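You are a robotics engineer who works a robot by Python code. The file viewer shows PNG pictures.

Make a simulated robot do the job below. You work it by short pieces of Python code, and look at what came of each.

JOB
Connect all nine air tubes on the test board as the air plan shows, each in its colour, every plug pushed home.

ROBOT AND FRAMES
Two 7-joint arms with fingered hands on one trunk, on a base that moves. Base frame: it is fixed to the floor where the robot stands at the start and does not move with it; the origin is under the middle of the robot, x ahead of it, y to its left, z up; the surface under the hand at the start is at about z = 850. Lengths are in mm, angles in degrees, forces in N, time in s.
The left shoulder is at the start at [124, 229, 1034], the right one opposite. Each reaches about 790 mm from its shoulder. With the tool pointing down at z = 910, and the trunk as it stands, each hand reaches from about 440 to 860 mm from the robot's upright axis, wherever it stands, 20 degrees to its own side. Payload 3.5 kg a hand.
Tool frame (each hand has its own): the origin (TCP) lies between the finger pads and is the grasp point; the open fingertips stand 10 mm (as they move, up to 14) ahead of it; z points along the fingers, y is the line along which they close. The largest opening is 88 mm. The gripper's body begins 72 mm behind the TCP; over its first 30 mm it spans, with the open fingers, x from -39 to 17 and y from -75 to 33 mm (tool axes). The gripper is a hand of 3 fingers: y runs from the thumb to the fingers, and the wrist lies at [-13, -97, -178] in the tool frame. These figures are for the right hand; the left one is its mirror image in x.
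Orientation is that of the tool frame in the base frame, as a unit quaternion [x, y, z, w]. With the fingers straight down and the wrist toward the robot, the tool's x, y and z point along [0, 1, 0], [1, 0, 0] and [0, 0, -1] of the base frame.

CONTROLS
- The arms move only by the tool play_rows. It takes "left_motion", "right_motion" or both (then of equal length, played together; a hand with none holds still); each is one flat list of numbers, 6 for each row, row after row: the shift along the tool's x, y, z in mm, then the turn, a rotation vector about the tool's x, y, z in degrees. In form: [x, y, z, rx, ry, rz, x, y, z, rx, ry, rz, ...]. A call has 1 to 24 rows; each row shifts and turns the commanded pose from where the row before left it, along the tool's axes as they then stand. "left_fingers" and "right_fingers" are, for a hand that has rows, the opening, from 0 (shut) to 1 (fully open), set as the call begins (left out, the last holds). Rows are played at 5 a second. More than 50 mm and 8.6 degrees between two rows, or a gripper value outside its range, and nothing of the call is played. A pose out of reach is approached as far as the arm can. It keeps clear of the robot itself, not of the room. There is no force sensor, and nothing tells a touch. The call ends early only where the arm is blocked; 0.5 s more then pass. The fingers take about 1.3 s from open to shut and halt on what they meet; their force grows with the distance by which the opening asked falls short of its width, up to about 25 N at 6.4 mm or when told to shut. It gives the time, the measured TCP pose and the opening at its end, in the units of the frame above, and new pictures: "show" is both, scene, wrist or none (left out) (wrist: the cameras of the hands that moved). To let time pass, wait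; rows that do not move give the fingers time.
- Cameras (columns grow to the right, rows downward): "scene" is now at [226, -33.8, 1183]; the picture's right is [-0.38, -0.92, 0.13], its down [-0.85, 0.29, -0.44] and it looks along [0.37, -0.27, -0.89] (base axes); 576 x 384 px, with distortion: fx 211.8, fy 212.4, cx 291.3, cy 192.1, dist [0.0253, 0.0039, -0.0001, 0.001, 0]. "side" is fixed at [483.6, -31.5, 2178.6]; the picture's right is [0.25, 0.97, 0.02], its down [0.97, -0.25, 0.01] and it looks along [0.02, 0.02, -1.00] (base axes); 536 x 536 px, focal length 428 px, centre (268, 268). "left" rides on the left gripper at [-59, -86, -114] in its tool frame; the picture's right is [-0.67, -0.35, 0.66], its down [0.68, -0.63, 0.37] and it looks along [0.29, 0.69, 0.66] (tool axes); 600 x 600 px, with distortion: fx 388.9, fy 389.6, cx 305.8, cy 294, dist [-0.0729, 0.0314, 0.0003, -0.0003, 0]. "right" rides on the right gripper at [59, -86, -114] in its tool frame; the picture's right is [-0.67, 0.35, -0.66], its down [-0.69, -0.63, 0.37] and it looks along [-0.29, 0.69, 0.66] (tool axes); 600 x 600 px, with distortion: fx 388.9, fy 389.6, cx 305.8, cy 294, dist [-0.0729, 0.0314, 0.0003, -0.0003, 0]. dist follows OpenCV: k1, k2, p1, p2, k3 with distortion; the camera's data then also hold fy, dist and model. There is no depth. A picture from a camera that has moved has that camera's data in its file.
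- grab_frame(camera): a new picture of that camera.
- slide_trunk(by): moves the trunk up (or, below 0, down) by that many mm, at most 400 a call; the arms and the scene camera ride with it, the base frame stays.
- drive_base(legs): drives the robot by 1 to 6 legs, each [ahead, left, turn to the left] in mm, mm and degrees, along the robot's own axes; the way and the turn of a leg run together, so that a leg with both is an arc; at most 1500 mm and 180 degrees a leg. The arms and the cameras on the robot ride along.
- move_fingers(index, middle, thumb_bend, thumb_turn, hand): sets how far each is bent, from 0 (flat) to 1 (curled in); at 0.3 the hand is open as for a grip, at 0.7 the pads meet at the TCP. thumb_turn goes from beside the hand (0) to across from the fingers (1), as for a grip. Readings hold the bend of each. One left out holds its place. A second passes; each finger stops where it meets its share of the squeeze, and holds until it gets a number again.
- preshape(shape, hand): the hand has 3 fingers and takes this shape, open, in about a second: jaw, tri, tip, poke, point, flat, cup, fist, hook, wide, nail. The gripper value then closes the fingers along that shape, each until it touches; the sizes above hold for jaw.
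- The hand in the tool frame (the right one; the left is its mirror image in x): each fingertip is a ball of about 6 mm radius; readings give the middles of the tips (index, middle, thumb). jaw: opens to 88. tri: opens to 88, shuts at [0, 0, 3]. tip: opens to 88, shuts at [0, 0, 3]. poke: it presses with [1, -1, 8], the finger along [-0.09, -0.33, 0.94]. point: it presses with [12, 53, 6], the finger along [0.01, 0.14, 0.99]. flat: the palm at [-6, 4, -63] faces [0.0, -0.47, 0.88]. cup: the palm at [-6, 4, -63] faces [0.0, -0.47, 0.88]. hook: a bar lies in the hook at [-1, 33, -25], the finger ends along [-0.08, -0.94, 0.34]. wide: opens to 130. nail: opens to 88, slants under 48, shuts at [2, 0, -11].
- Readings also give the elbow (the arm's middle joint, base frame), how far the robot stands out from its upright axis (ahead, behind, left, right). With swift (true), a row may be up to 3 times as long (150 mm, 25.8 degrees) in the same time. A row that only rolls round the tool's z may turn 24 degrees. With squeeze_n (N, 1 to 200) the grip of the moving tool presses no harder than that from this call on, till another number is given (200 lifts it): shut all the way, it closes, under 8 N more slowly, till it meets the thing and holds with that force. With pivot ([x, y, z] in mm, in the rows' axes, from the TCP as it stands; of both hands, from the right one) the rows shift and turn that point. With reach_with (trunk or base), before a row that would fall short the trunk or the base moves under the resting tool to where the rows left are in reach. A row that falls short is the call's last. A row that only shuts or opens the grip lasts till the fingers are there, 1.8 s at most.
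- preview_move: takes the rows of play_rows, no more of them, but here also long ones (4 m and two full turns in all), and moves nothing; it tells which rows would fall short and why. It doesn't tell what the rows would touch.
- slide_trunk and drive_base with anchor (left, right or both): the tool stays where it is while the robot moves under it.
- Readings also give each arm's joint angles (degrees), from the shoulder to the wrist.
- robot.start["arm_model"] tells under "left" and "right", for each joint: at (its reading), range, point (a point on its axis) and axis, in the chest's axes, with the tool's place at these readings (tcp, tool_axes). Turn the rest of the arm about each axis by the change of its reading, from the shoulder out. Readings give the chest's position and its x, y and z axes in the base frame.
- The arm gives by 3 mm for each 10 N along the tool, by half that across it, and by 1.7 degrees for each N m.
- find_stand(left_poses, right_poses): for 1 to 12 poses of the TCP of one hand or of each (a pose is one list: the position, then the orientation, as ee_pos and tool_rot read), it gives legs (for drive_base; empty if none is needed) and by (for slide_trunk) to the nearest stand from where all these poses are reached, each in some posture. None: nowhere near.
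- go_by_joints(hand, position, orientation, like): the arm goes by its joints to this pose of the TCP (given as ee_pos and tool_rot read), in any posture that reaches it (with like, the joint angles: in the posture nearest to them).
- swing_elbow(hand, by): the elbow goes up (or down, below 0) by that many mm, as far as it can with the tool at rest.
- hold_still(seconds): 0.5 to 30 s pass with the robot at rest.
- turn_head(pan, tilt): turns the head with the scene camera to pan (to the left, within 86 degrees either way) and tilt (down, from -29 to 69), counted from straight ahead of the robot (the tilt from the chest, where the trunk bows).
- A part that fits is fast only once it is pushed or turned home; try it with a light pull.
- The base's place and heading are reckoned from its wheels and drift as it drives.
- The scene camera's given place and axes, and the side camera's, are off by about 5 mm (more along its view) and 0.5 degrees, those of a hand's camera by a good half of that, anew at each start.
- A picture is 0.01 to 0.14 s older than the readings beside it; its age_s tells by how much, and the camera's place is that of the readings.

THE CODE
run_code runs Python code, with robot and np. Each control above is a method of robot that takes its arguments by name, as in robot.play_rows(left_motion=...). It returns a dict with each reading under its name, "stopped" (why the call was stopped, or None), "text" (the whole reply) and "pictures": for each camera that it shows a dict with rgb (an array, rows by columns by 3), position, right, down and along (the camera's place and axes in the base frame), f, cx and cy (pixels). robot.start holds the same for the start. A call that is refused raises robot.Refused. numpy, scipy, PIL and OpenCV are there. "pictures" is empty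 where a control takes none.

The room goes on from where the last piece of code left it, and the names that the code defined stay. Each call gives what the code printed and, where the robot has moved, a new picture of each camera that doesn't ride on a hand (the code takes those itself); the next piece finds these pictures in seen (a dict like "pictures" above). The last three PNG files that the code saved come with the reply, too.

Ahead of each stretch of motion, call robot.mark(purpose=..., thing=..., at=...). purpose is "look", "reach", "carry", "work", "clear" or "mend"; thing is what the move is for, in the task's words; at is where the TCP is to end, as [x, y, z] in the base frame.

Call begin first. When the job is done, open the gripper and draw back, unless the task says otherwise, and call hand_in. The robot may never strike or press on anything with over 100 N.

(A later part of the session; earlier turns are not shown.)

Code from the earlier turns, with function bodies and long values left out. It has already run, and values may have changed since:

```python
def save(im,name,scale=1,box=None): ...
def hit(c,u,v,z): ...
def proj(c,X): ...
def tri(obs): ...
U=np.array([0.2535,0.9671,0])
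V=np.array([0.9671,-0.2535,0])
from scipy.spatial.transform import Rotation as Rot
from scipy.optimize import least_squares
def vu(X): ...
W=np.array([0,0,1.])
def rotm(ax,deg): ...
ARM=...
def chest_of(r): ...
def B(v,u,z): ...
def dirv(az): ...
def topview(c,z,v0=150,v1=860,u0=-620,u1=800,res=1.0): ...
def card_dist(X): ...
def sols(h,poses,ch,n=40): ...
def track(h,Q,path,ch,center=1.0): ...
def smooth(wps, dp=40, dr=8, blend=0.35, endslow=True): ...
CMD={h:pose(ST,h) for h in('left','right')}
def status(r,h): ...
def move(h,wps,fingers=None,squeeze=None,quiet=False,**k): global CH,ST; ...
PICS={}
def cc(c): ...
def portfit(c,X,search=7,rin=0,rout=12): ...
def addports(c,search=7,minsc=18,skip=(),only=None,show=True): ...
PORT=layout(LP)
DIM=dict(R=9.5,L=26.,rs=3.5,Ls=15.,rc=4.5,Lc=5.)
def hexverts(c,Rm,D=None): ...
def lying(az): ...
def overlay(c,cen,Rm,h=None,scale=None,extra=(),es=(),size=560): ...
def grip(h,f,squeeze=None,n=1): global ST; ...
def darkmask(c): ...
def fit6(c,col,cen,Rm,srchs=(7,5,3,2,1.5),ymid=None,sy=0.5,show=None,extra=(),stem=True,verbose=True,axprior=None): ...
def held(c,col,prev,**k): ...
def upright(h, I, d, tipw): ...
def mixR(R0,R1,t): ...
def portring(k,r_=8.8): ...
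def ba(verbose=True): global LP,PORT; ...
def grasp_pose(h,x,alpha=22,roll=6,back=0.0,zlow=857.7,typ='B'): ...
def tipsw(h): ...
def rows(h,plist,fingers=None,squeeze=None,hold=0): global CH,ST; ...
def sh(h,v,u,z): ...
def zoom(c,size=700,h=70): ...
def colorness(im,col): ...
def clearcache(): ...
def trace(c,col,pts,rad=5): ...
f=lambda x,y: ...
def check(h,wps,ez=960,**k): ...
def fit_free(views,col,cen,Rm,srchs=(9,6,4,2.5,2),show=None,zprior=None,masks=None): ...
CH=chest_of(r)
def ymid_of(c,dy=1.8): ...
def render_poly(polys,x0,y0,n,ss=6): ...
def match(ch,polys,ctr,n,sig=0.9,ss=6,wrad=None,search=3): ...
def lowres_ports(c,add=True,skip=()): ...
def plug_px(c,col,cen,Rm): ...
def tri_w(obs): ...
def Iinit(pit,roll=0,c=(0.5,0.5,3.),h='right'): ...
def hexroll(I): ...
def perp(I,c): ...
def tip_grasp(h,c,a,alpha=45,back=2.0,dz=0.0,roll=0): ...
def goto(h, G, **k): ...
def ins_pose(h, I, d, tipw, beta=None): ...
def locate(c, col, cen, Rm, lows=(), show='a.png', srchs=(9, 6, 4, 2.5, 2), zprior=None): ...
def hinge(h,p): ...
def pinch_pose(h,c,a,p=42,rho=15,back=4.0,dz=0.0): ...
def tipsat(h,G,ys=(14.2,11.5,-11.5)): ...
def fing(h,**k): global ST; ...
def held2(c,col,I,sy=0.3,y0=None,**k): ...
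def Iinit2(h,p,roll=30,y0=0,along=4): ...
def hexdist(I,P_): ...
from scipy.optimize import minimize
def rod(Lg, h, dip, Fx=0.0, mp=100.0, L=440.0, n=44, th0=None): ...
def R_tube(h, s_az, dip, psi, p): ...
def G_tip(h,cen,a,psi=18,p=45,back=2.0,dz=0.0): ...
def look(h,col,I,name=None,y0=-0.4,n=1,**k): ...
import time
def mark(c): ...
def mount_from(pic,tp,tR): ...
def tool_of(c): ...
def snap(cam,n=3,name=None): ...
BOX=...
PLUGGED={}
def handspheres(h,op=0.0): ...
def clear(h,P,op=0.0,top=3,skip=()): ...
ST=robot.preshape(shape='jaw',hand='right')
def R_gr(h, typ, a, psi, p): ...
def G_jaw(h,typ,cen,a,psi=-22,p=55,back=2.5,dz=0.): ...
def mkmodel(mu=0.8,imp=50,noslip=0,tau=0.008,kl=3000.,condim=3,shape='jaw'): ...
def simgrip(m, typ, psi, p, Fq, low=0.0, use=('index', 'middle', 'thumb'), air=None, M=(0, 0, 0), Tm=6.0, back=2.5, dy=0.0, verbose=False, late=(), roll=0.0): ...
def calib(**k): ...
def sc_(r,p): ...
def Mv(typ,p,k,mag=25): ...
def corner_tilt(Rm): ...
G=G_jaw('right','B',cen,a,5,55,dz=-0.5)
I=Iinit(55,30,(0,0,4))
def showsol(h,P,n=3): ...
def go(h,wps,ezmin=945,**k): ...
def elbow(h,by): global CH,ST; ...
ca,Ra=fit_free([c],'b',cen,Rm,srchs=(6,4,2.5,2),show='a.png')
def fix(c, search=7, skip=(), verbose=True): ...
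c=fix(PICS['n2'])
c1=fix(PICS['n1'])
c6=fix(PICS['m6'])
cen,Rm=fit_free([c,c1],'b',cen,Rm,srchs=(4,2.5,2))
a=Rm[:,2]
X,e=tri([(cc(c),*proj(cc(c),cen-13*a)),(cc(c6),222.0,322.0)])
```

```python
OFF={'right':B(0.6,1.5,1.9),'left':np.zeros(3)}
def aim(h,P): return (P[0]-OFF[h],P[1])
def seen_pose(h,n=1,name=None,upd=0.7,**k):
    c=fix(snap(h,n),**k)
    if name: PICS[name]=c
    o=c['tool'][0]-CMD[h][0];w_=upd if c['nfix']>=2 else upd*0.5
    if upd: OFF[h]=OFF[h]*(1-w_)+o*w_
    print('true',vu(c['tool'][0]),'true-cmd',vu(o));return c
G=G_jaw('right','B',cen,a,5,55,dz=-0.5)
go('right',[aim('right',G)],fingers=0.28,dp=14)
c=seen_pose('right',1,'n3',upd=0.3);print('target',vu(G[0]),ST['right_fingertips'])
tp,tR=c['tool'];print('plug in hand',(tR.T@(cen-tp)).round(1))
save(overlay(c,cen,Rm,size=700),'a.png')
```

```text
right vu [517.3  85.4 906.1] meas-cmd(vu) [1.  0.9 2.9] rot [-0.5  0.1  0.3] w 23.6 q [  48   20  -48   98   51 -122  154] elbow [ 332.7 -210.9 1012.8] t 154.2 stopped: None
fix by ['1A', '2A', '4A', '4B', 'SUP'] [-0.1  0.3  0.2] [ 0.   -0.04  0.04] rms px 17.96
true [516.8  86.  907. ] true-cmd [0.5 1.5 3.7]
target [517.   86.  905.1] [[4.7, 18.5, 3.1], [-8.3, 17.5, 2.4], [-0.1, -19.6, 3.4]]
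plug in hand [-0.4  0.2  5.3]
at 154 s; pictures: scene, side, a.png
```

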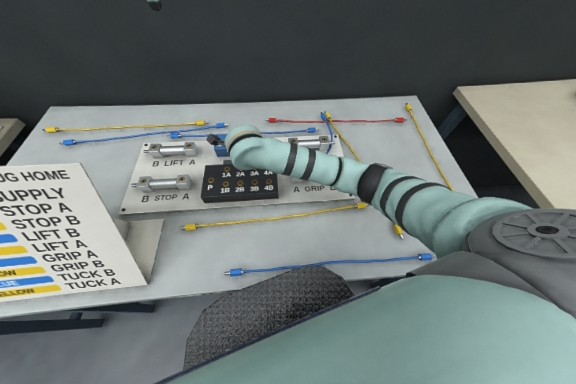

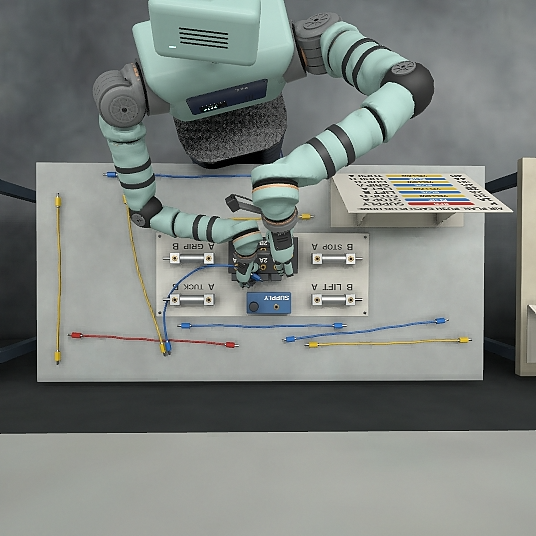

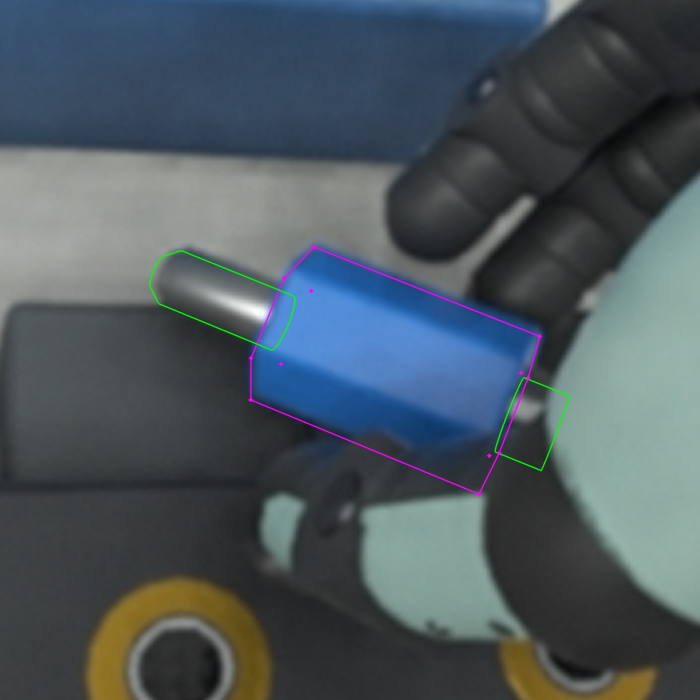

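```python
def fix(c,search=7,skip=(),verbose=True):
    ks=[];uv=[]
    for k,X in PORT.items():
        if k in skip or k in PLUGGED: continue
        f=portfit(c,X,search)
        if f is not None and f[1]>25 and f[2]<0.3*f[1] and np.abs(f[3]).max()<search+1: ks.append(k);uv.append(f[0])
    tp,tR=tool_of(c)
    def mod(e):
        Q=Rot.from_rotvec(np.radians(e[3:])).as_matrix();d=dict(c);d['position']=tp+e[:3]+Q@(np.array(c['position'])-tp)
        for n in('right','down','along'): d[n]=Q@np.array(c[n])
        return d
    d=dict(c)
    while ks:
        Xs=np.array([PORT[k] for k in ks]);uv_=np.array(uv)
        s=least_squares(lambda e:np.r_[((np.atleast_2d(proj(cc(mod(e)),Xs))-uv_)/0.3).ravel(),e/[.7,.7,.7,.15,.15,.15]],np.zeros(6),loss='soft_l1',f_scale=2)
        er=0.3*np.linalg.norm(s.fun[:-6].reshape(-1,2),axis=1)
        if er.max()>0.7: j=int(er.argmax());ks.pop(j);uv.pop(j);continue
        d=mod(s.x)
        if verbose: print('fix by',' '.join(ks),vu(s.x[:3]),s.x[3:].round(2),'rms px %.2f'%np.sqrt(np.mean(er**2)))
        break
    d['tool']=tool_of(d);d['nfix']=len(ks);return d
rows('right',[sh('right',0,0,-2.6)])
grip('right',0,12)
c=seen_pose('right',1,'n4',upd=0)
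def hexoff(J,tips):
    loc=(tips-J['c'])@J['R'];ang=np.degrees(np.arctan2(loc[:,1],loc[:,0]));r=np.linalg.norm(loc[:,:2],axis=1)
    return 'off flat centre',(r*np.sin(np.radians(ang%60-30))).round(1),'along',loc[:,2].round(1),'r',r.round(1)
J=fit6(c,'b',cen,Rm,show='a.png');print(hexoff(J,c['tips']))
```

```text
right vu [516.4  84.8 904.7] meas-cmd(vu) [-0.   0.3  4.1] rot [-0.5  0.1  0.3] w 23.7 q [  47   20  -48   98   50 -122  154] elbow [ 333.2 -211.2 1012.1] t 154.6 stopped: None
right vu [516.6  85.3 905.2] meas-cmd(vu) [0.3 0.8 4.6] rot [-0.2  0.   0.5] w 8.5 q [  48   20  -48   98   50 -121  154] elbow [ 332.5 -212.2 1010.9] t 155.9 stopped: None
[[5.3, 10.3, 2.2], [-8.9, 10.2, 3.1], [0.6, -13.5, 3.5]] [0.67, 0.66, 0.66, 1.0]
fix by 1A 2A 4B SUP [-0.1  0.1 -0.1] [0.   0.01 0.14] rms px 0.07
true [516.8  85.6 906.3] true-cmd [0.4 1.1 5.6]
in hand: centre [ 1.2 -1.6  6.1] axis pitch 52.9 yaw -2.6 tip [22.9 -2.9 22.5] n 43 19 13 med 0.16 dr 0.28 | world tilt 76.0
('off flat centre', array([-6.2,  3.1,  1. ]), 'along', array([  0.4, -10.4,  -1.5]), 'r', array([13.2, 11.9, 12.1]))
at 156 s; pictures: scene, side, a.png
```

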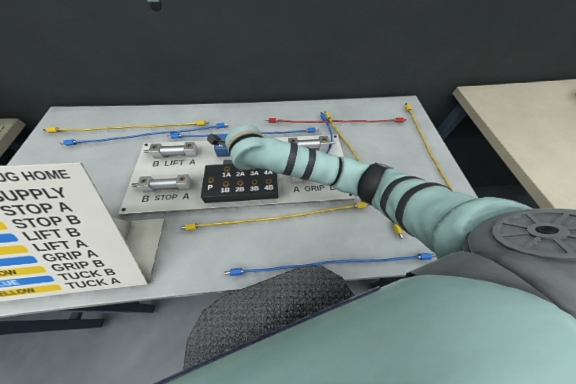

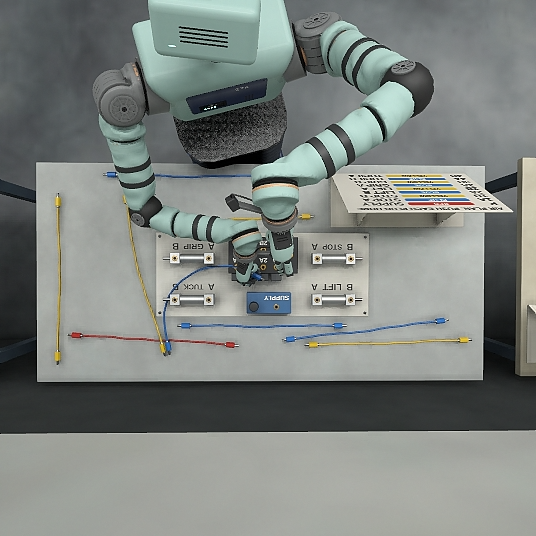

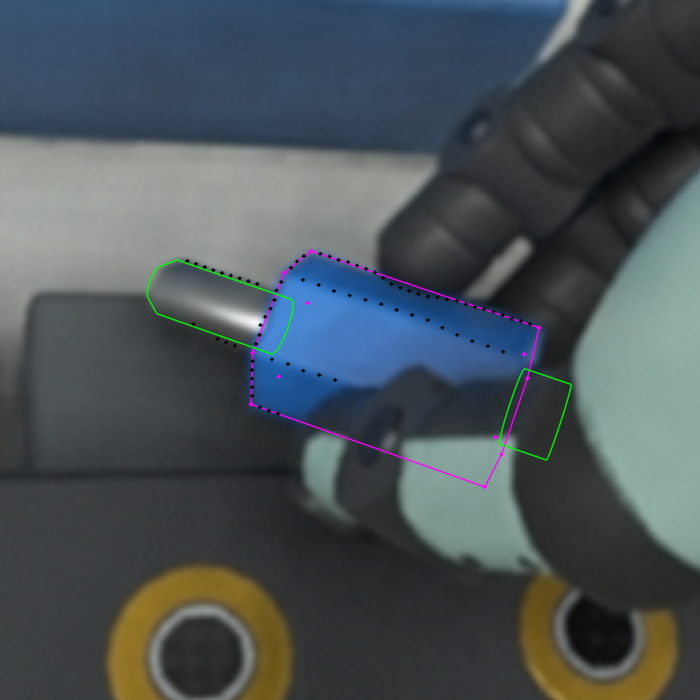

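```python
I=J;d=-52
def tipinfo(J,port):
    t=J['cw']+27.2*J['Rw'][:,2];a_=J['Rw'][:,2]
    print('  tip-port (v,u,z)',vu(t-PORT[port]),'lean of tip (v,u) deg',np.degrees(np.arcsin([a_@V,a_@U])).round(1));return t
H=upright('right',I,d,PORT['4A']+W*14);F=upright('right',I,d,PORT['4A']-W*14)
P0=CMD['right'];wps=[(P0[0]+B(-3,-8,35),mixR(P0[1],H[1],0.12)),(B(497,40,965),mixR(P0[1],H[1],0.75)),aim('right',H)]
print(clear('right',F,top=6));ok,T=check('right',wps);assert ok
robot.mark(purpose='carry',thing='blue tube, plug to port 4A',at=F[0].tolist())
go('right',wps,ezmin=935,dp=30,dr=8)
c=seen_pose('right',1,'n5',skip=())
J=held(c,'b',I,show='a.png',extra=());print(hexoff(J,c['tips']),c['tips']);tipinfo(J,'4A');save(c,'c.png',1.3)
```

```text
[('index/manifold', 6.6), ('thumb/manifold', 10.2), ('middle/manifold', 17.8), ('index/board', 41.8), ('thumb/board', 45.4), ('camera/manifold', 47.2)]
track {'Q': [48.0, 19.0, -60.0, 105.0, 36.0, -139.0, 74.0], 'err': 0.0, 'mg': 19.0, 'ez': 1005.0, 'card': 190.0, 'self': 113.0, 'trav': 81.0}
14 rows: every row is in reach
right vu [488.5  32.5 941.6] meas-cmd(vu) [0.4 0.1 1.6] rot [ 0.2 -0.2  0.3] w 8.2 q [  65   26  -78  106   62 -146  101] elbow [ 384.5 -198.4 1085. ] t 159.3 stopped: None
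fix by 1A 2A 2B 3A 3B 4A 4B GRIPA [ 0.1  0.8 -0.8] [-0.09 -0.01  0.07] rms px 0.07
true [488.8  33.5 942.2] true-cmd [0.7 1.  2.3]
in hand: centre [ 1.4 -1.2  8.2] axis pitch 67.2 yaw -2.0 tip [26.5 -2.1 18.8] n 36 3 18 med 0.26 dr 0.12 | world tilt 14.3
('off flat centre', array([ 1.7, -3. ,  0.6]), 'along', array([  1.3, -12. ,  -2.1]), 'r', array([12.4,  9.9, 11.4])) [[  5.6   9.1   2.5]
 [ -9.4   9.1   3.9]
 [  0.8 -11.7   3.4]]
  tip-port (v,u,z) [-2.2  4.2 13.3] lean of tip (v,u) deg [-7.7 12. ]
at 160 s; pictures: scene, side, a.png, c.png
```

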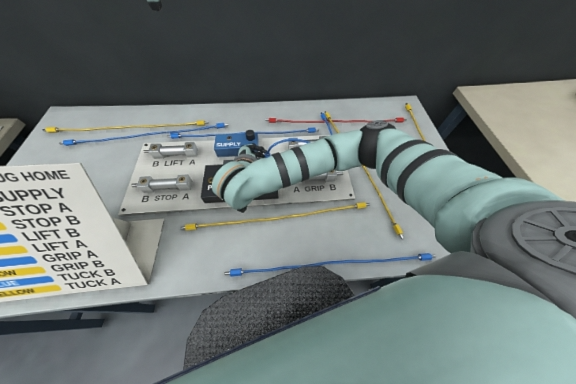

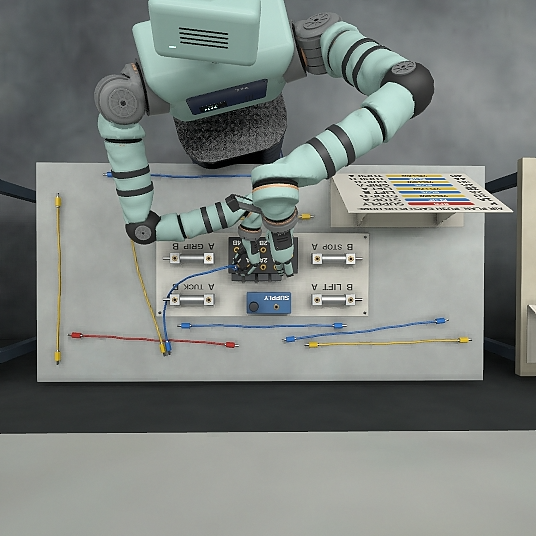

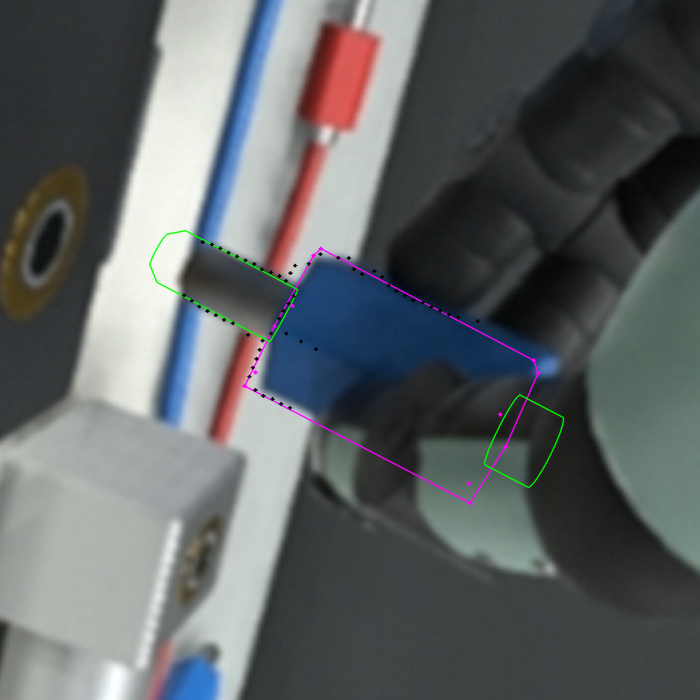

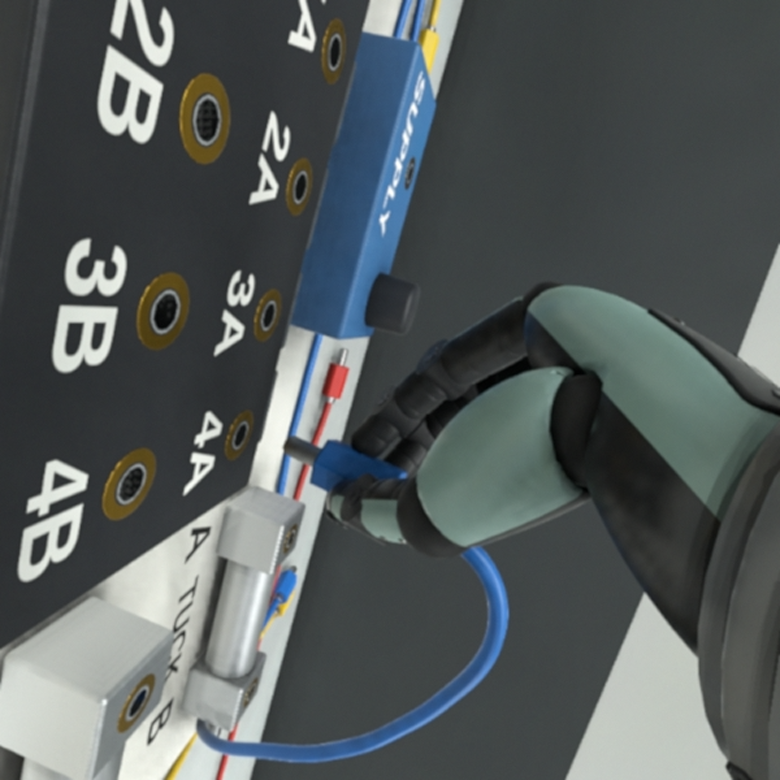

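```python
c=seen_pose('right',3,'n6')
def bright(im,g=0.6): return (255*(np.array(im)/255.)**g).astype(np.uint8)
save(np.hstack([bright(zoom(PICS['n5'],800,65)),bright(zoom(c,800,65))]),'a.png')
print(DIM)
```

```text
fix by 1A 2A 2B 3A 3B 4B [-0.   0.8 -0.8] [-0.05 -0.    0.05] rms px 0.04
true [488.7  33.4 942.2] true-cmd [0.6 1.  2.3]
{'R': 8.5, 'L': 25.5, 'rs': 3.0, 'Ls': 14.5, 'rc': 4.0, 'Lc': 5.0}
at 166 s; pictures: a.png
```

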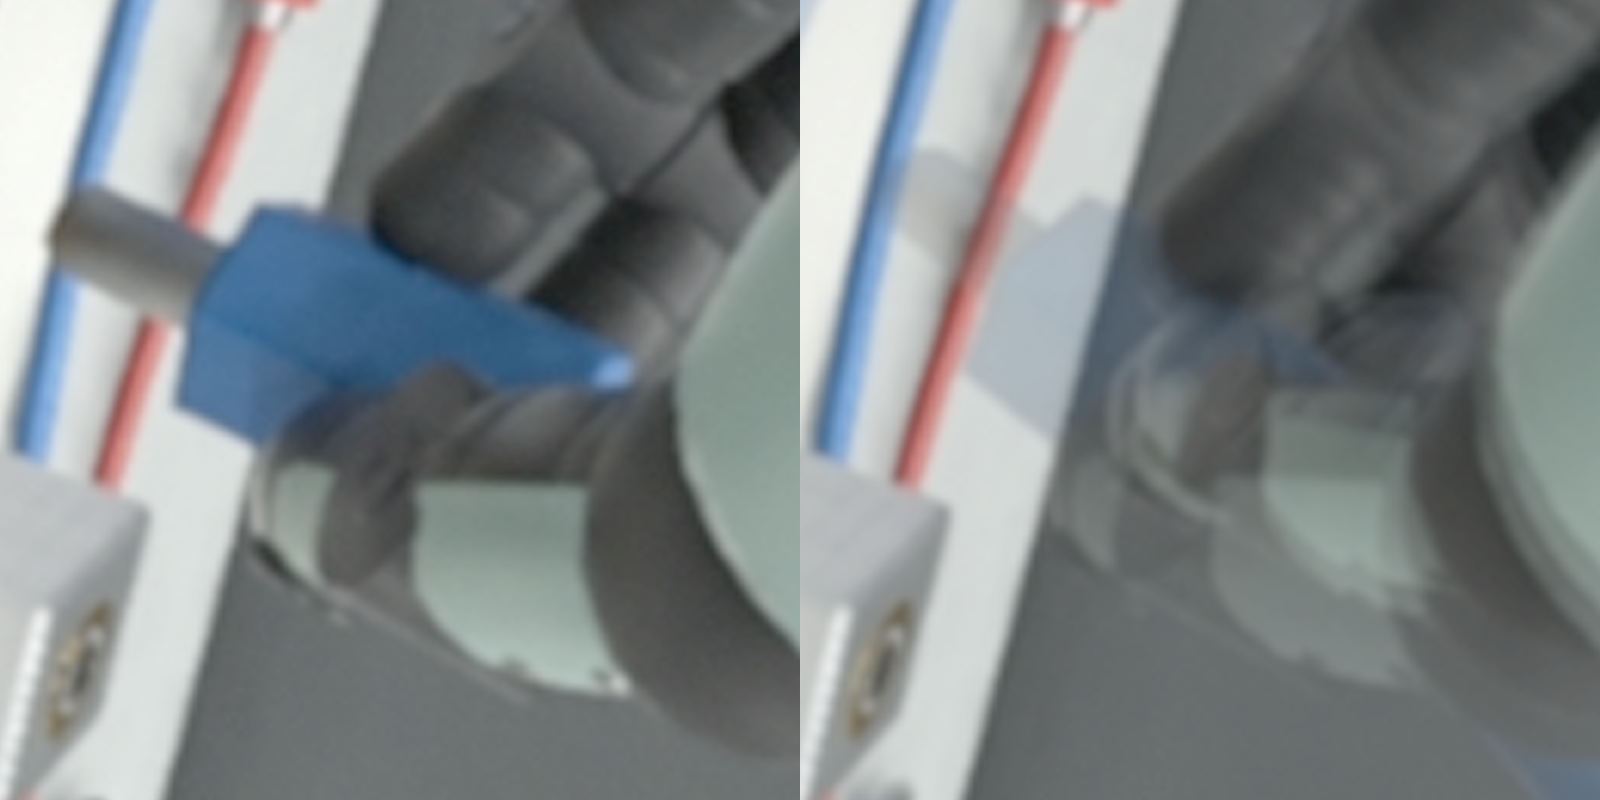

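```python
old=dict(seen)
for k_ in('scene','side'): old[k_]=dict(old[k_]);old[k_]['cam']=k_
PICS['n5scene'],PICS['n5side']=old['scene'],old['side']
c=snap('right',2,'n7');sc=snap('scene',3);sd=snap('side',3)
save(np.hstack([topview(cc(old['side']),890,380,820,-320,250,0.7),topview(cc(sd),890,380,820,-320,250,0.7)]),'b.png');save(c,'c.png',1.3)
for Fx in(-150,-100,-50,0,50,100,150):
    r=rod(150,55,90,Fx);print(Fx,'M %.0f'%(r['M']/1e3),'top %.0f'%r['z'].max(),'reach %.0f'%r['x'][-1],'N %.0f'%r['N'])
```

```text
-150 M 30 top 169 reach 316 N 253
-100 M 39 top 157 reach 341 N 218
-50 M 47 top 150 reach 354 N 191
0 M 53 top 144 reach 362 N 168
50 M 59 top 140 reach 368 N 148
100 M 64 top 137 reach 373 N 128
150 M 69 top 134 reach 376 N 110
at 166 s; pictures: b.png, c.png
```

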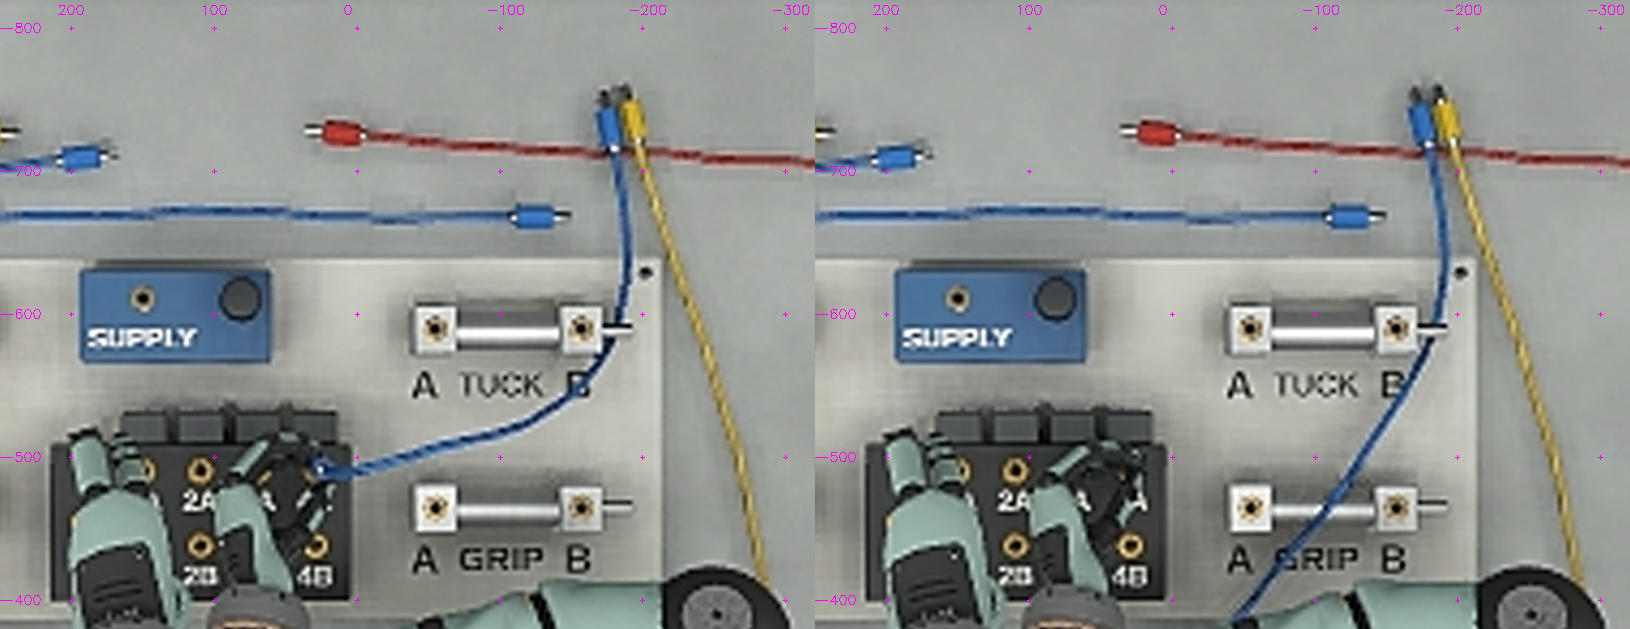

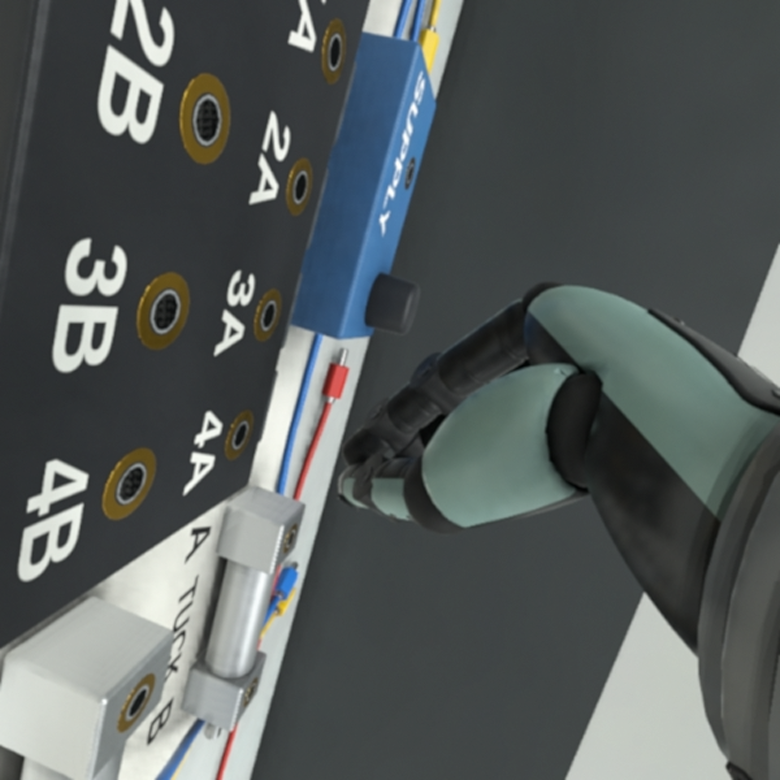

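```python
def rod2(dx,dz,t0,t1,Lg=150.,L=440.,n=40,th0=None):
    # plug 1 centre at origin, tube leaving at angle t0; plug 2 centre at (dx,dz), tube arriving at angle t1 (deg from +x, up positive)
    EI=Lg**3;ds=L/n;t0=np.radians(t0);t1=np.radians(t1);ex=dx-18*np.cos(t0)-18*np.cos(t1);ez=dz-18*np.sin(t0)-18*np.sin(t1)
    k=np.r_[2,np.ones(n-1),2]*EI/ds;wz=(n-np.arange(n)-0.5)*ds*ds
    def E(th):
        d=np.diff(np.r_[t0,th,t1]);return (0.5*np.sum(k*d*d)+wz@np.sin(th))/1e4,((k*d)[:-1]-(k*d)[1:]+wz*np.cos(th))/1e4
    con=dict(type='eq',fun=lambda th:np.array([np.cos(th).sum()*ds-ex,np.sin(th).sum()*ds-ez])/50,jac=lambda th:np.array([-np.sin(th),np.cos(th)])*ds/50)
    s=minimize(E,np.linspace(t0,t1,n) if th0 is None else th0,jac=True,method='SLSQP',constraints=[con],options=dict(maxiter=400,ftol=1e-10));th=s.x
    lam=np.linalg.lstsq(con['jac'](th).T,E(th)[1],rcond=None)[0]*1e4/50
    d=np.diff(np.r_[t0,th,t1]);Fx,Fz=lam
    M0=-(k*d)[0]+18*(Fx*np.sin(t0)+(L-Fz)*np.cos(t0));M1=-(k*d)[-1]+18*(Fx*np.sin(t1)-Fz*np.cos(t1))*1
    return dict(th=th,M0=M0/1e3,M1=M1/1e3,Fx=Fx,Fz=Fz,x=18*np.cos(t0)+np.cumsum(np.cos(th))*ds,z=18*np.sin(t0)+np.cumsum(np.sin(th))*ds)
for Lg in(120,150):
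    print('Lg',Lg,'arch',[(s,*[round(float(x)) for x in(lambda r:(r['M0'],r['M1'],r['z'].max(),r['Fx']))(rod2(s,0,90,-90,Lg))]) for s in(127,161,173,210,227,283)])
print('helper holds plug 2 level / tilted: dx,dz,t1 -> M0,M1')
for t1 in(30,0,-30,-60):
    print(t1,[(dx,dz,*[round(float(x)) for x in(lambda r:(r['M0'],r['M1']))(rod2(dx,dz,90,t1))]) for dx,dz in([(200,400),(250,360),(300,300)] if t1==30 else [(230,340),(260,300),(290,260),(320,230)] if t1==0 else [(230,260),(260,220),(290,200),(320,160)] if t1==-30 else [(200,150),(240,130),(280,100),(300,60)])])
print('symmetric forming',[(t,s,round(float(rod2(s,0,t,-t)['M0']))) for t,s in[(10,470),(20,460),(30,440),(45,400),(60,340),(75,280),(90,220)]])
```

```text
Lg 120 arch [(127, -14, -7, 199, -216), (161, -10, -3, 193, -192), (173, -8, -2, 191, -184), (210, -3, 2, 182, -157), (227, -1, 4, 177, -143), (283, 9, 12, 155, -86)]
Lg 150 arch [(127, -27, -12, 199, -411), (161, -18, -5, 194, -353), (173, -14, -3, 192, -332), (210, -4, 6, 183, -263), (227, 1, 10, 178, -228), (283, 21, 24, 156, -80)]
helper holds plug 2 level / tilted: dx,dz,t1 -> M0,M1
30 [(200, 400, -3, 9), (250, 360, -6, 0), (300, 300, -8, -9)]
0 [(230, 340, -7, 17), (260, 300, -11, 7), (290, 260, -11, 0), (320, 230, -5, -1)]
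-30 [(230, 260, -15, 19), (260, 220, -15, 11), (290, 200, -8, 11), (320, 160, -1, 8)]
-60 [(200, 150, -26, 11), (240, 130, -16, 12), (280, 100, -4, 13), (300, 60, 4, 11)]
symmetric forming [(10, 470, 1), (20, 460, 1), (30, 440, -1), (45, 400, -1), (60, 340, -4), (75, 280, -4), (90, 220, -1)]
at 166 s; pictures: none, as the robot has not moved
```

```python
print(ARM['right']['rng'].T, CH)
def IA(typ,h,p=45):
    sg=1 if (h=='right')==(typ=='B') else -1
    a=np.array([sg*np.sin(np.radians(p)),0,np.cos(np.radians(p))]);x_=np.array([0,1.,0]);Rm=np.stack([x_,np.cross(a,x_),a],1)@rotm([0,0,1],30);c_=np.array([0,-0.4,2.6])+2*a
    return dict(c=c_,R=Rm,a=a,tip=c_+27.2*a)
```

```text
[[ -66.  -23. -147.    2. -164. -164. -172.]
 [ 170.  147.  147.  144.  164.  164.  172.]] (array([-2.8000e+00,  3.0000e-01,  1.2094e+03]), array([[ 0.9967949 ,  0.        ,  0.07999959],
       [ 0.        ,  1.        ,  0.        ],
       [-0.07999959,  0.        ,  0.9967949 ]]))
at 166 s; pictures: none, as the robot has not moved
```

```python
def handpts(h,P,op=0.):
    N,A=handspheres(h,op);return P[0]+A[:,:3]@P[1].T,A[:,3]
def hand_card(h,P): X,r=handpts(h,P);return float((card_dist(X)-r).min())
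def score(h,poses,ch,n=24,ezmin=1000):
    S=sols(h,poses,ch,n);out=[]
    for P,s in zip(poses,S):
        s=[x for x in s if x[2][3,2]>ezmin]
        out.append(int(s[0][1]) if s and hand_card(h,P)>15 else -1)
    return out
t0=time.time();ds=list(range(-180,180,20))
print('d          '+' '.join('%4d'%d for d in ds))
for h,ports in(('right',['TUCKB','TUCKA','GRIPB','GRIPA','4A','2A','1B','SUP','STOPA','LIFTA','STOPB','LIFTB']),('left',['TUCKA','GRIPA','4A','4B','2A','1B','P','SUP','STOPA','LIFTA','STOPB','LIFTB'])):
    for typ in'AB':
        for k in ports:
            s=score(h,[upright(h,IA(typ,h),d,PORT[k]-W*14) for d in ds],CH,14)
            print(h[0],typ,'%-6s'%k,' '.join('%4d'%x if x>=0 else '   .' for x in s))
print(time.time()-t0)
```

```text
d          -180 -160 -140 -120 -100  -80  -60  -40  -20    0   20   40   60   80  100  120  140  160
r A TUCKB     .    .    .    .    .    .   21   30   34   11   32   24   16   42   55   48   43    .
r A TUCKA     .    .    .    .    .    .    .   23   31   17   36   20   36   40   51   55   48    .
r A GRIPB    54   39   30   29    5   28   26   29   27    8   11    6   10   17   27   40   52   64
r A GRIPA    61   41   29   12   14   24   25   25   21   29    7   15   12   15   24   35   41   49
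r A 4A       40    .    .    .    .    .    .   21   29   29   35   29   11   17   31   42   34   47
r A 2A        .    .    .    .    .    .    .    .    9   24   32   38   24   34   38   49   35   41
r A 1B       41    .    .    .    .    .    .    .    .   14   23   17   28   24   13   42   50   40
r A SUP       .    .    .    .    .    .    .    .    .    .   21   16   14   46   50   42    .    .
r A STOPA     .    .    .    .    .    .    .    .    .    .    .    .   18   20   32   44   20    .
r A LIFTA     .    .    .    .    .    .    .    .    .    .    .    .   19   24   35    .    .    .
r A STOPB     .    .    .    .    .    .    .    .    .    .    .    .    .   10   19   20    .    .
r A LIFTB     .    .    .    .    .    .    .    .    .    .    .    .    .    .    .    .    .    .
r B TUCKB     .    .   30   34   26   10   36   32   32   38   49   65   57   26    .    .    .    .
r B TUCKA     .    .    .   34   24   32   47   38   36   39   48   62   60   31    .    .    .    .
r B GRIPB    24   23   22   22   24   21   12    8    8   13   23   34   46   57   53   38   30   27
r B GRIPA    21   21   20   23   27   32   24    8   12   14   20   30   43   56   60   45   27   19
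r B 4A        .    .    9   23   33   29   41   32   25   24   28   38   51   67   55   29    .    .
r B 2A        .    .    .    .   15   26   35   44   38   33    .   45   59   61   40    .    .    .
r B 1B        .    .    .    .    .   16    4   34   38   33   27   39   51   59   49   20    .    .
r B SUP       .    .    .    .    .    .   21   37   47   54   55   39   17    .    .    .    .    .
r B STOPA     .    .    .    .    .    .    .    .   23   32   39   42   37   24    .    .    .    .
r B LIFTA     .    .    .    .    .    .    .    .   17   28   33   20    .    .    .    .    .    .
r B STOPB     .    .    .    .    .    .    .    .    .    .   16   18    .    .    .    .    .    .
r B LIFTB     .    .    .    .    .    .    .    .    .    .    .    .    .    .    .    .    .    .
l A TUCKA     .    .    .    .   23   19   18   12    .    .    .    .    .    .    .    .    .    .
l A GRIPA     .    .   29   33   22   39   23   22   14    .    .    .    .    .    .    .    .    .
l A 4A        .    .   34   20    .   12   19   24   29   10    5    .    .    .    .    .    .    .
l A 4B        .   31   19    .   16   35   23   27   15    9    8    .    .    .    .    .    .    .
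l A 2A        .    .    7    .    .    .   15   23   35   21   21    5    .    .    .    .    .    .
l A 1B        .   10    4    .    .    .   26    .   30   15   30   22   12    .    .    .    .    .
l A P         .    .    .    .    .    .    .   24   29   26   35   29   17    .    .    .    .    .
l A SUP       .    .    .    .   14    .    9   15   16   19    .    .    .    .    .    .    .    .
l A STOPA     .    .    .    .    .    .    .    .    .    7    .   35   27   16    .    .    .    .
l A LIFTA     .    .    .    .    .    .    4    .    .   17   28    .    .    .    .    .    .    .
l A STOPB     .    .    .    .    .    .    .    .    .    .    .    .    .   10    .    .    .    .
l A LIFTB     .    .    .    .    .    .    .    .    4    .   15   20    .    .    .    .    .    .
l B TUCKA     .    .    .    .    .    .    .    .   25   26   20   10    .    .    .    .    .    .
l B GRIPA     .    .    .    .    .    .   34   25   36   39   29   22   12    .    .    .    .    .
l B 4A        .    .    .    .    .    .   16   27    .    .   45    4   24   17    4    .    .    .
l B 4B        .    .    .    .    .   26    8    .    .   35   33   38   29   13    4    .    .    .
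l B 2A        .    .    .    .    .    .    .    .    .    .    4   40   42   32   13   10    .    .
l B 1B        .    .    .    .    .    .    4    .    .    .   25   26   32   23   33   23   17    .
l B P         .    .    .    .    .    7    9    .    .    .    .   28   32   42   29   20   19    .
l B SUP       .    .    .    .    .    .    .    .   17   20   11   27   36   25    .    .    .    .
l B STOPA     .    .    .    .    .    .    .    .    .    .    .    .    .    5   36   34   35   22
l B LIFTA     .    .    .    .    .    .    .    .    .    .    .    .    .   27   34    .    .    .
l B STOPB     .    .    .    .    .    .    .    .    .    .    .    .    .    .    .    .   17   12
l B LIFTB     .    .    .    .    .    .    .    .    .    .    .    .    4    .   15    .    .    .
6.8882293701171875
at 166 s; pictures: none, as the robot has not moved
```

```python
save(sc,'a.png',5,(190,110,370,260));save(topview(cc(sd),857,200,560,-300,250,0.6),'b.png')
```

```text
at 166 s; pictures: a.png, b.png
```

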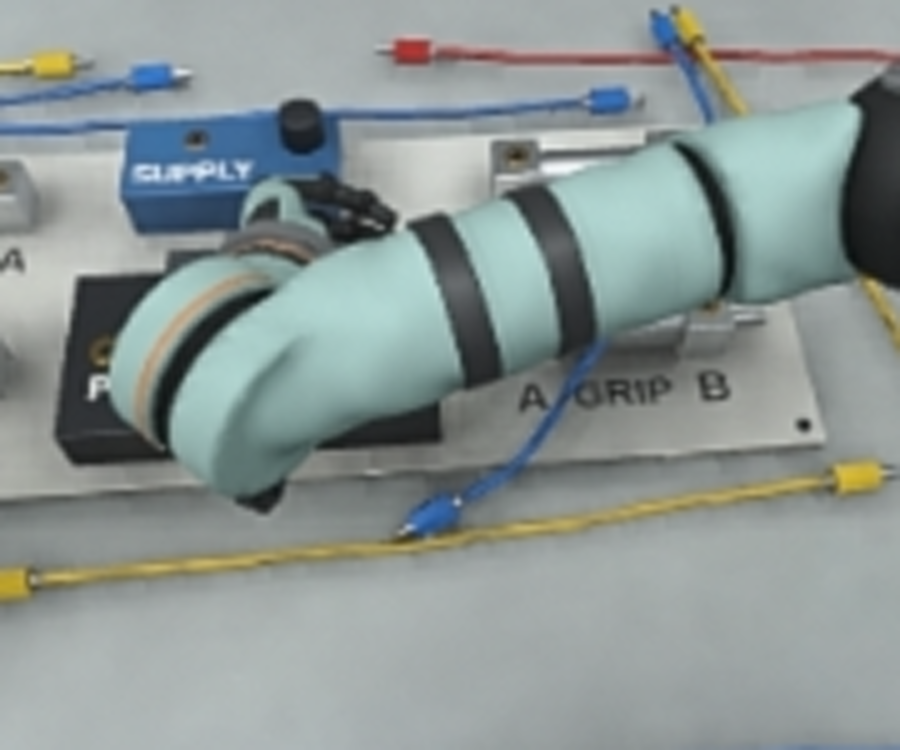

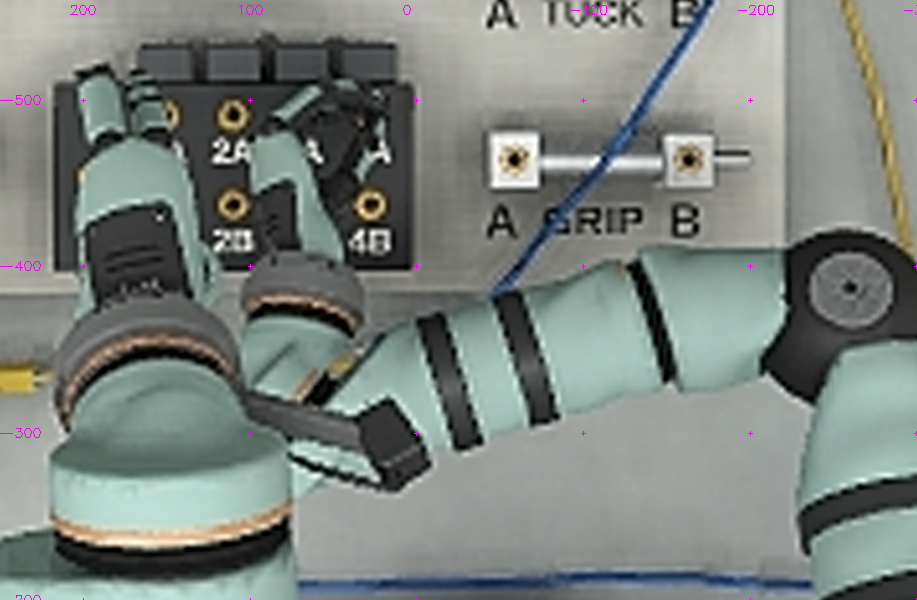

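```python
X0=hit(cc(sc),190+435/5,110+516/5,860);print(vu(X0))
a=dirv(120)*np.cos(.15)-W*np.sin(.15)
def G_pin(h,typ,cen,a,psi=15,p=45,back=2.0,dz=0.):
    mx=1 if h=='right' else -1;R=R_gr(h,typ,a,psi,p);return cen-a*back+dz*W-R@np.array([0.3*mx,-0.3,2.6]),R
G=G_pin('right','B',X0,a);H=(G[0]+B(4,-8,50),G[1]);print(clear('right',G,0.1,8))
wps=[(B(440,20,965),mixR(CMD['right'][1],H[1],0.4)),aim('right',H)]
ok,T=check('right',wps);assert ok
robot.mark(purpose='mend',thing='blue tube plug, pick it up again',at=G[0].tolist())
go('right',wps,fingers=0.8)
ST=robot.preshape(shape='tip',hand='right')
c=seen_pose('right',2,'p1');save(c,'c.png',1.3)
for roll in(0,30):
    ca,Ra=fit_free([c],'b',X0,rotm(np.cross(W,dirv(120)),9)@lying(120)@rotm([0,0,1],roll),show='r%d.png'%roll);print(corner_tilt(Ra),hexverts(ca,Ra)[:,2].min())
```

```text
[353.8  10.6 860. ]
[('index/manifold', -8.2), ('middle/table', -6.3), ('middle/board', -2.8), ('middle/manifold', -2.7), ('index/table', 1.6), ('index/board', 3.2), ('thumb/table', 7.5), ('palm/grip', 20.8)]
track {'Q': [31.0, 57.0, -47.0, 128.0, 72.0, -65.0, 87.0], 'err': 0.0, 'mg': 15.0, 'ez': 1061.0, 'card': 199.0, 'self': 132.0, 'trav': 85.0}
13 rows: every row is in reach
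right vu [363.   -2.2 918.2] meas-cmd(vu) [ 3.3 -0.8  8.4] rot [-1.6  0.1 -0.7] w 70.6 q [ 21  47 -33 129  75 -79  84] elbow [ 253.7 -388.8 1009.3] t 168.8 stopped: None
fix by 1A 1B 2A 2B 3A 3B 4A P STOPA [ 1.3 -0.8  0.1] [-0.05  0.01 -0.03] rms px 0.08
true [359.9  -1.3 914.8] true-cmd [0.2 0.1 5. ]
plug [354.1  11.8 863.9] az 109.7 dip 17.6 tip [345.4  36.2 855.7] 89 0.13
-6.4403502208982175 852.624214820077
plug [354.1  12.  863.4] az 109.7 dip 17.2 tip [345.4  36.4 855.4] 89 0.14
-6.352817299754946 852.223650538332
at 170 s; pictures: scene, side, c.png, r0.png, r30.png
```

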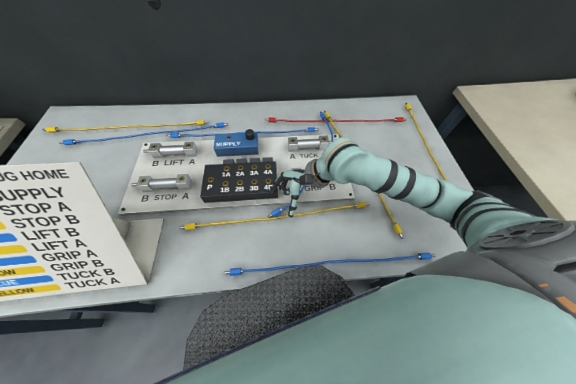

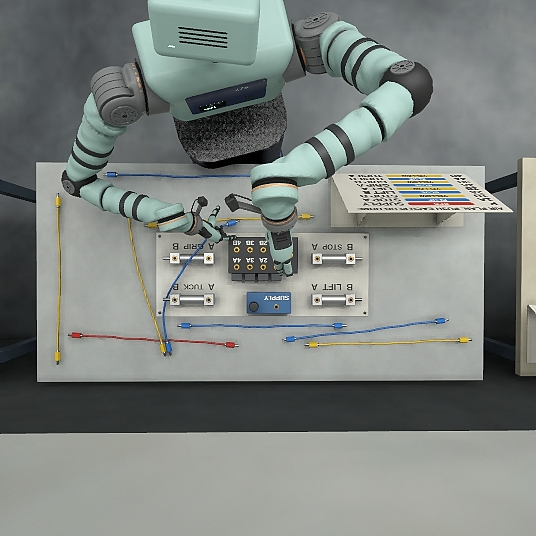

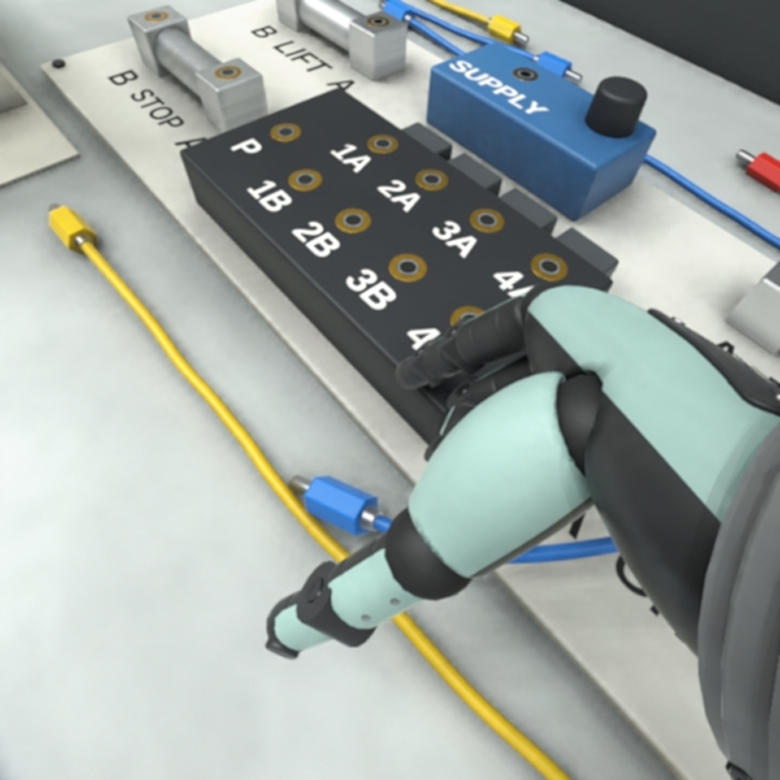

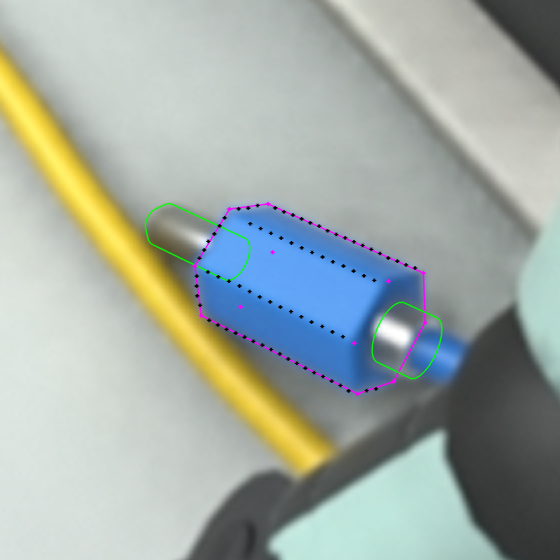

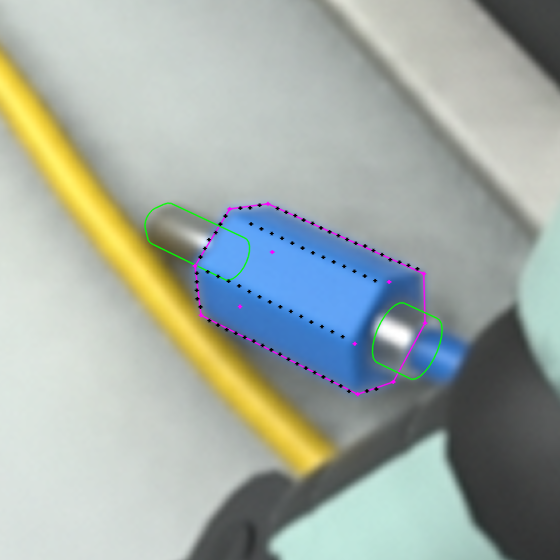

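```python
SHAPE={'right':'tip','left':'jaw'}
def handspheres(h,op=0.0):
    e=op*44;S=[]
    def seg(n,a,b,r0,r1,k=4):
        for t in np.linspace(0,1,k): S.append((n,*(np.array(a)*(1-t)+np.array(b)*t),r0*(1-t)+r1*t))
    tip=SHAPE[h]=='tip'
    for n,x0,x1 in(('index',0.3 if tip else 5,10),('middle',-9,-14)):
        if tip and n=='middle':
            seg(n,(-7,-3,-42),(-9,2,-24),6,8,3);seg(n,(-9,2,-24),(-11,17,-34),8,9,2);seg(n,(-11,17,-34),(x1,24,-72),9,11,3);continue
        seg(n,(x0,7+e,3),((x0+x1)/2,26+e*.6,-36),6,9);seg(n,((x0+x1)/2,26+e*.6,-36),(x1,24,-72),9,11,3)
    seg('thumb',(0,-7-e,2),(0,-20-e*.6,-24),6,9,3);seg('thumb',(0,-20-e*.6,-24),(2,-30-e*.25,-55),9,14,3);seg('thumb',(2,-30-e*.25,-55),(2,-38,-90),14,19,3)
    for x in(-29,-11,7): seg('palm',(x,22,-82),(x,-65,-114),10,10,6)
    seg('wrist',(-12,-65,-135),(-13,-97,-178),34,48,3)
    seg('camera',(59,-86,-114),(66,-103,-130),20,22,2)
    A=np.array([s[1:] for s in S],float)
    if h=='left': A[:,0]*=-1
    return [s[0] for s in S],A
BOX['manifold']=(401,510,5,213,896.5);BOX['coils']=(510,530,14,166,893.5)
DIM['Ls']=13.8
OFF['right']=B(0.5,1.0,1.8)
cen,Rm=ca,Ra;a=Rm[:,2]
X2,R2=locate(c,'b',cen,Rm,lows=(snap('scene',3),snap('side',3)))
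for az in(110,104,98):
    for p in(45,38):
        a2=dirv(az)*np.cos(.3)-W*np.sin(.3);G=G_pin('right','B',cen,a2,16,p);print(az,p,clear('right',G,0.27,4))
rows('right',[sh('right',-4,0,14)],fingers=0.3,hold=3);print(ST['right_fingertips'])
```

```text
plug [354.1  11.9 863.5] az 109.6 dip 17.4 tip [345.4  36.4 855.4] 86 0.1
  -> [354.1  11.9 863.5] [0.8 0.8 2.8] corner tilt -6
110 45 [('index/manifold', -6.7), ('index/table', 1.6), ('index/board', 2.3), ('thumb/table', 12.3)]
110 38 [('index/manifold', -7.0), ('index/board', 1.6), ('index/table', 1.6), ('thumb/table', 12.2)]
104 45 [('index/manifold', -5.8), ('index/table', 1.6), ('index/board', 2.3), ('thumb/table', 12.3)]
104 38 [('index/manifold', -2.6), ('index/table', 1.6), ('index/board', 1.8), ('thumb/table', 12.2)]
98 45 [('index/manifold', -1.8), ('index/table', 1.6), ('index/board', 2.5), ('thumb/table', 12.3)]
98 38 [('index/table', 1.6), ('index/board', 2.0), ('index/manifold', 2.2), ('thumb/table', 12.2)]
right vu [3.561e+02 6.000e-01 9.248e+02] meas-cmd(vu) [0.4 2.  1. ] rot [-0.4 -0.   0.1] w 30.5 q [ 23  48 -33 131  77 -81  87] elbow [ 258.2 -393.8 1011.6] t 171.4 stopped: None
[[-0.6, 20.7, 2.7], [-7.6, -2.8, -39.5], [0.7, -21.2, 1.6]]
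at 171 s; pictures: scene, side, a.png
```

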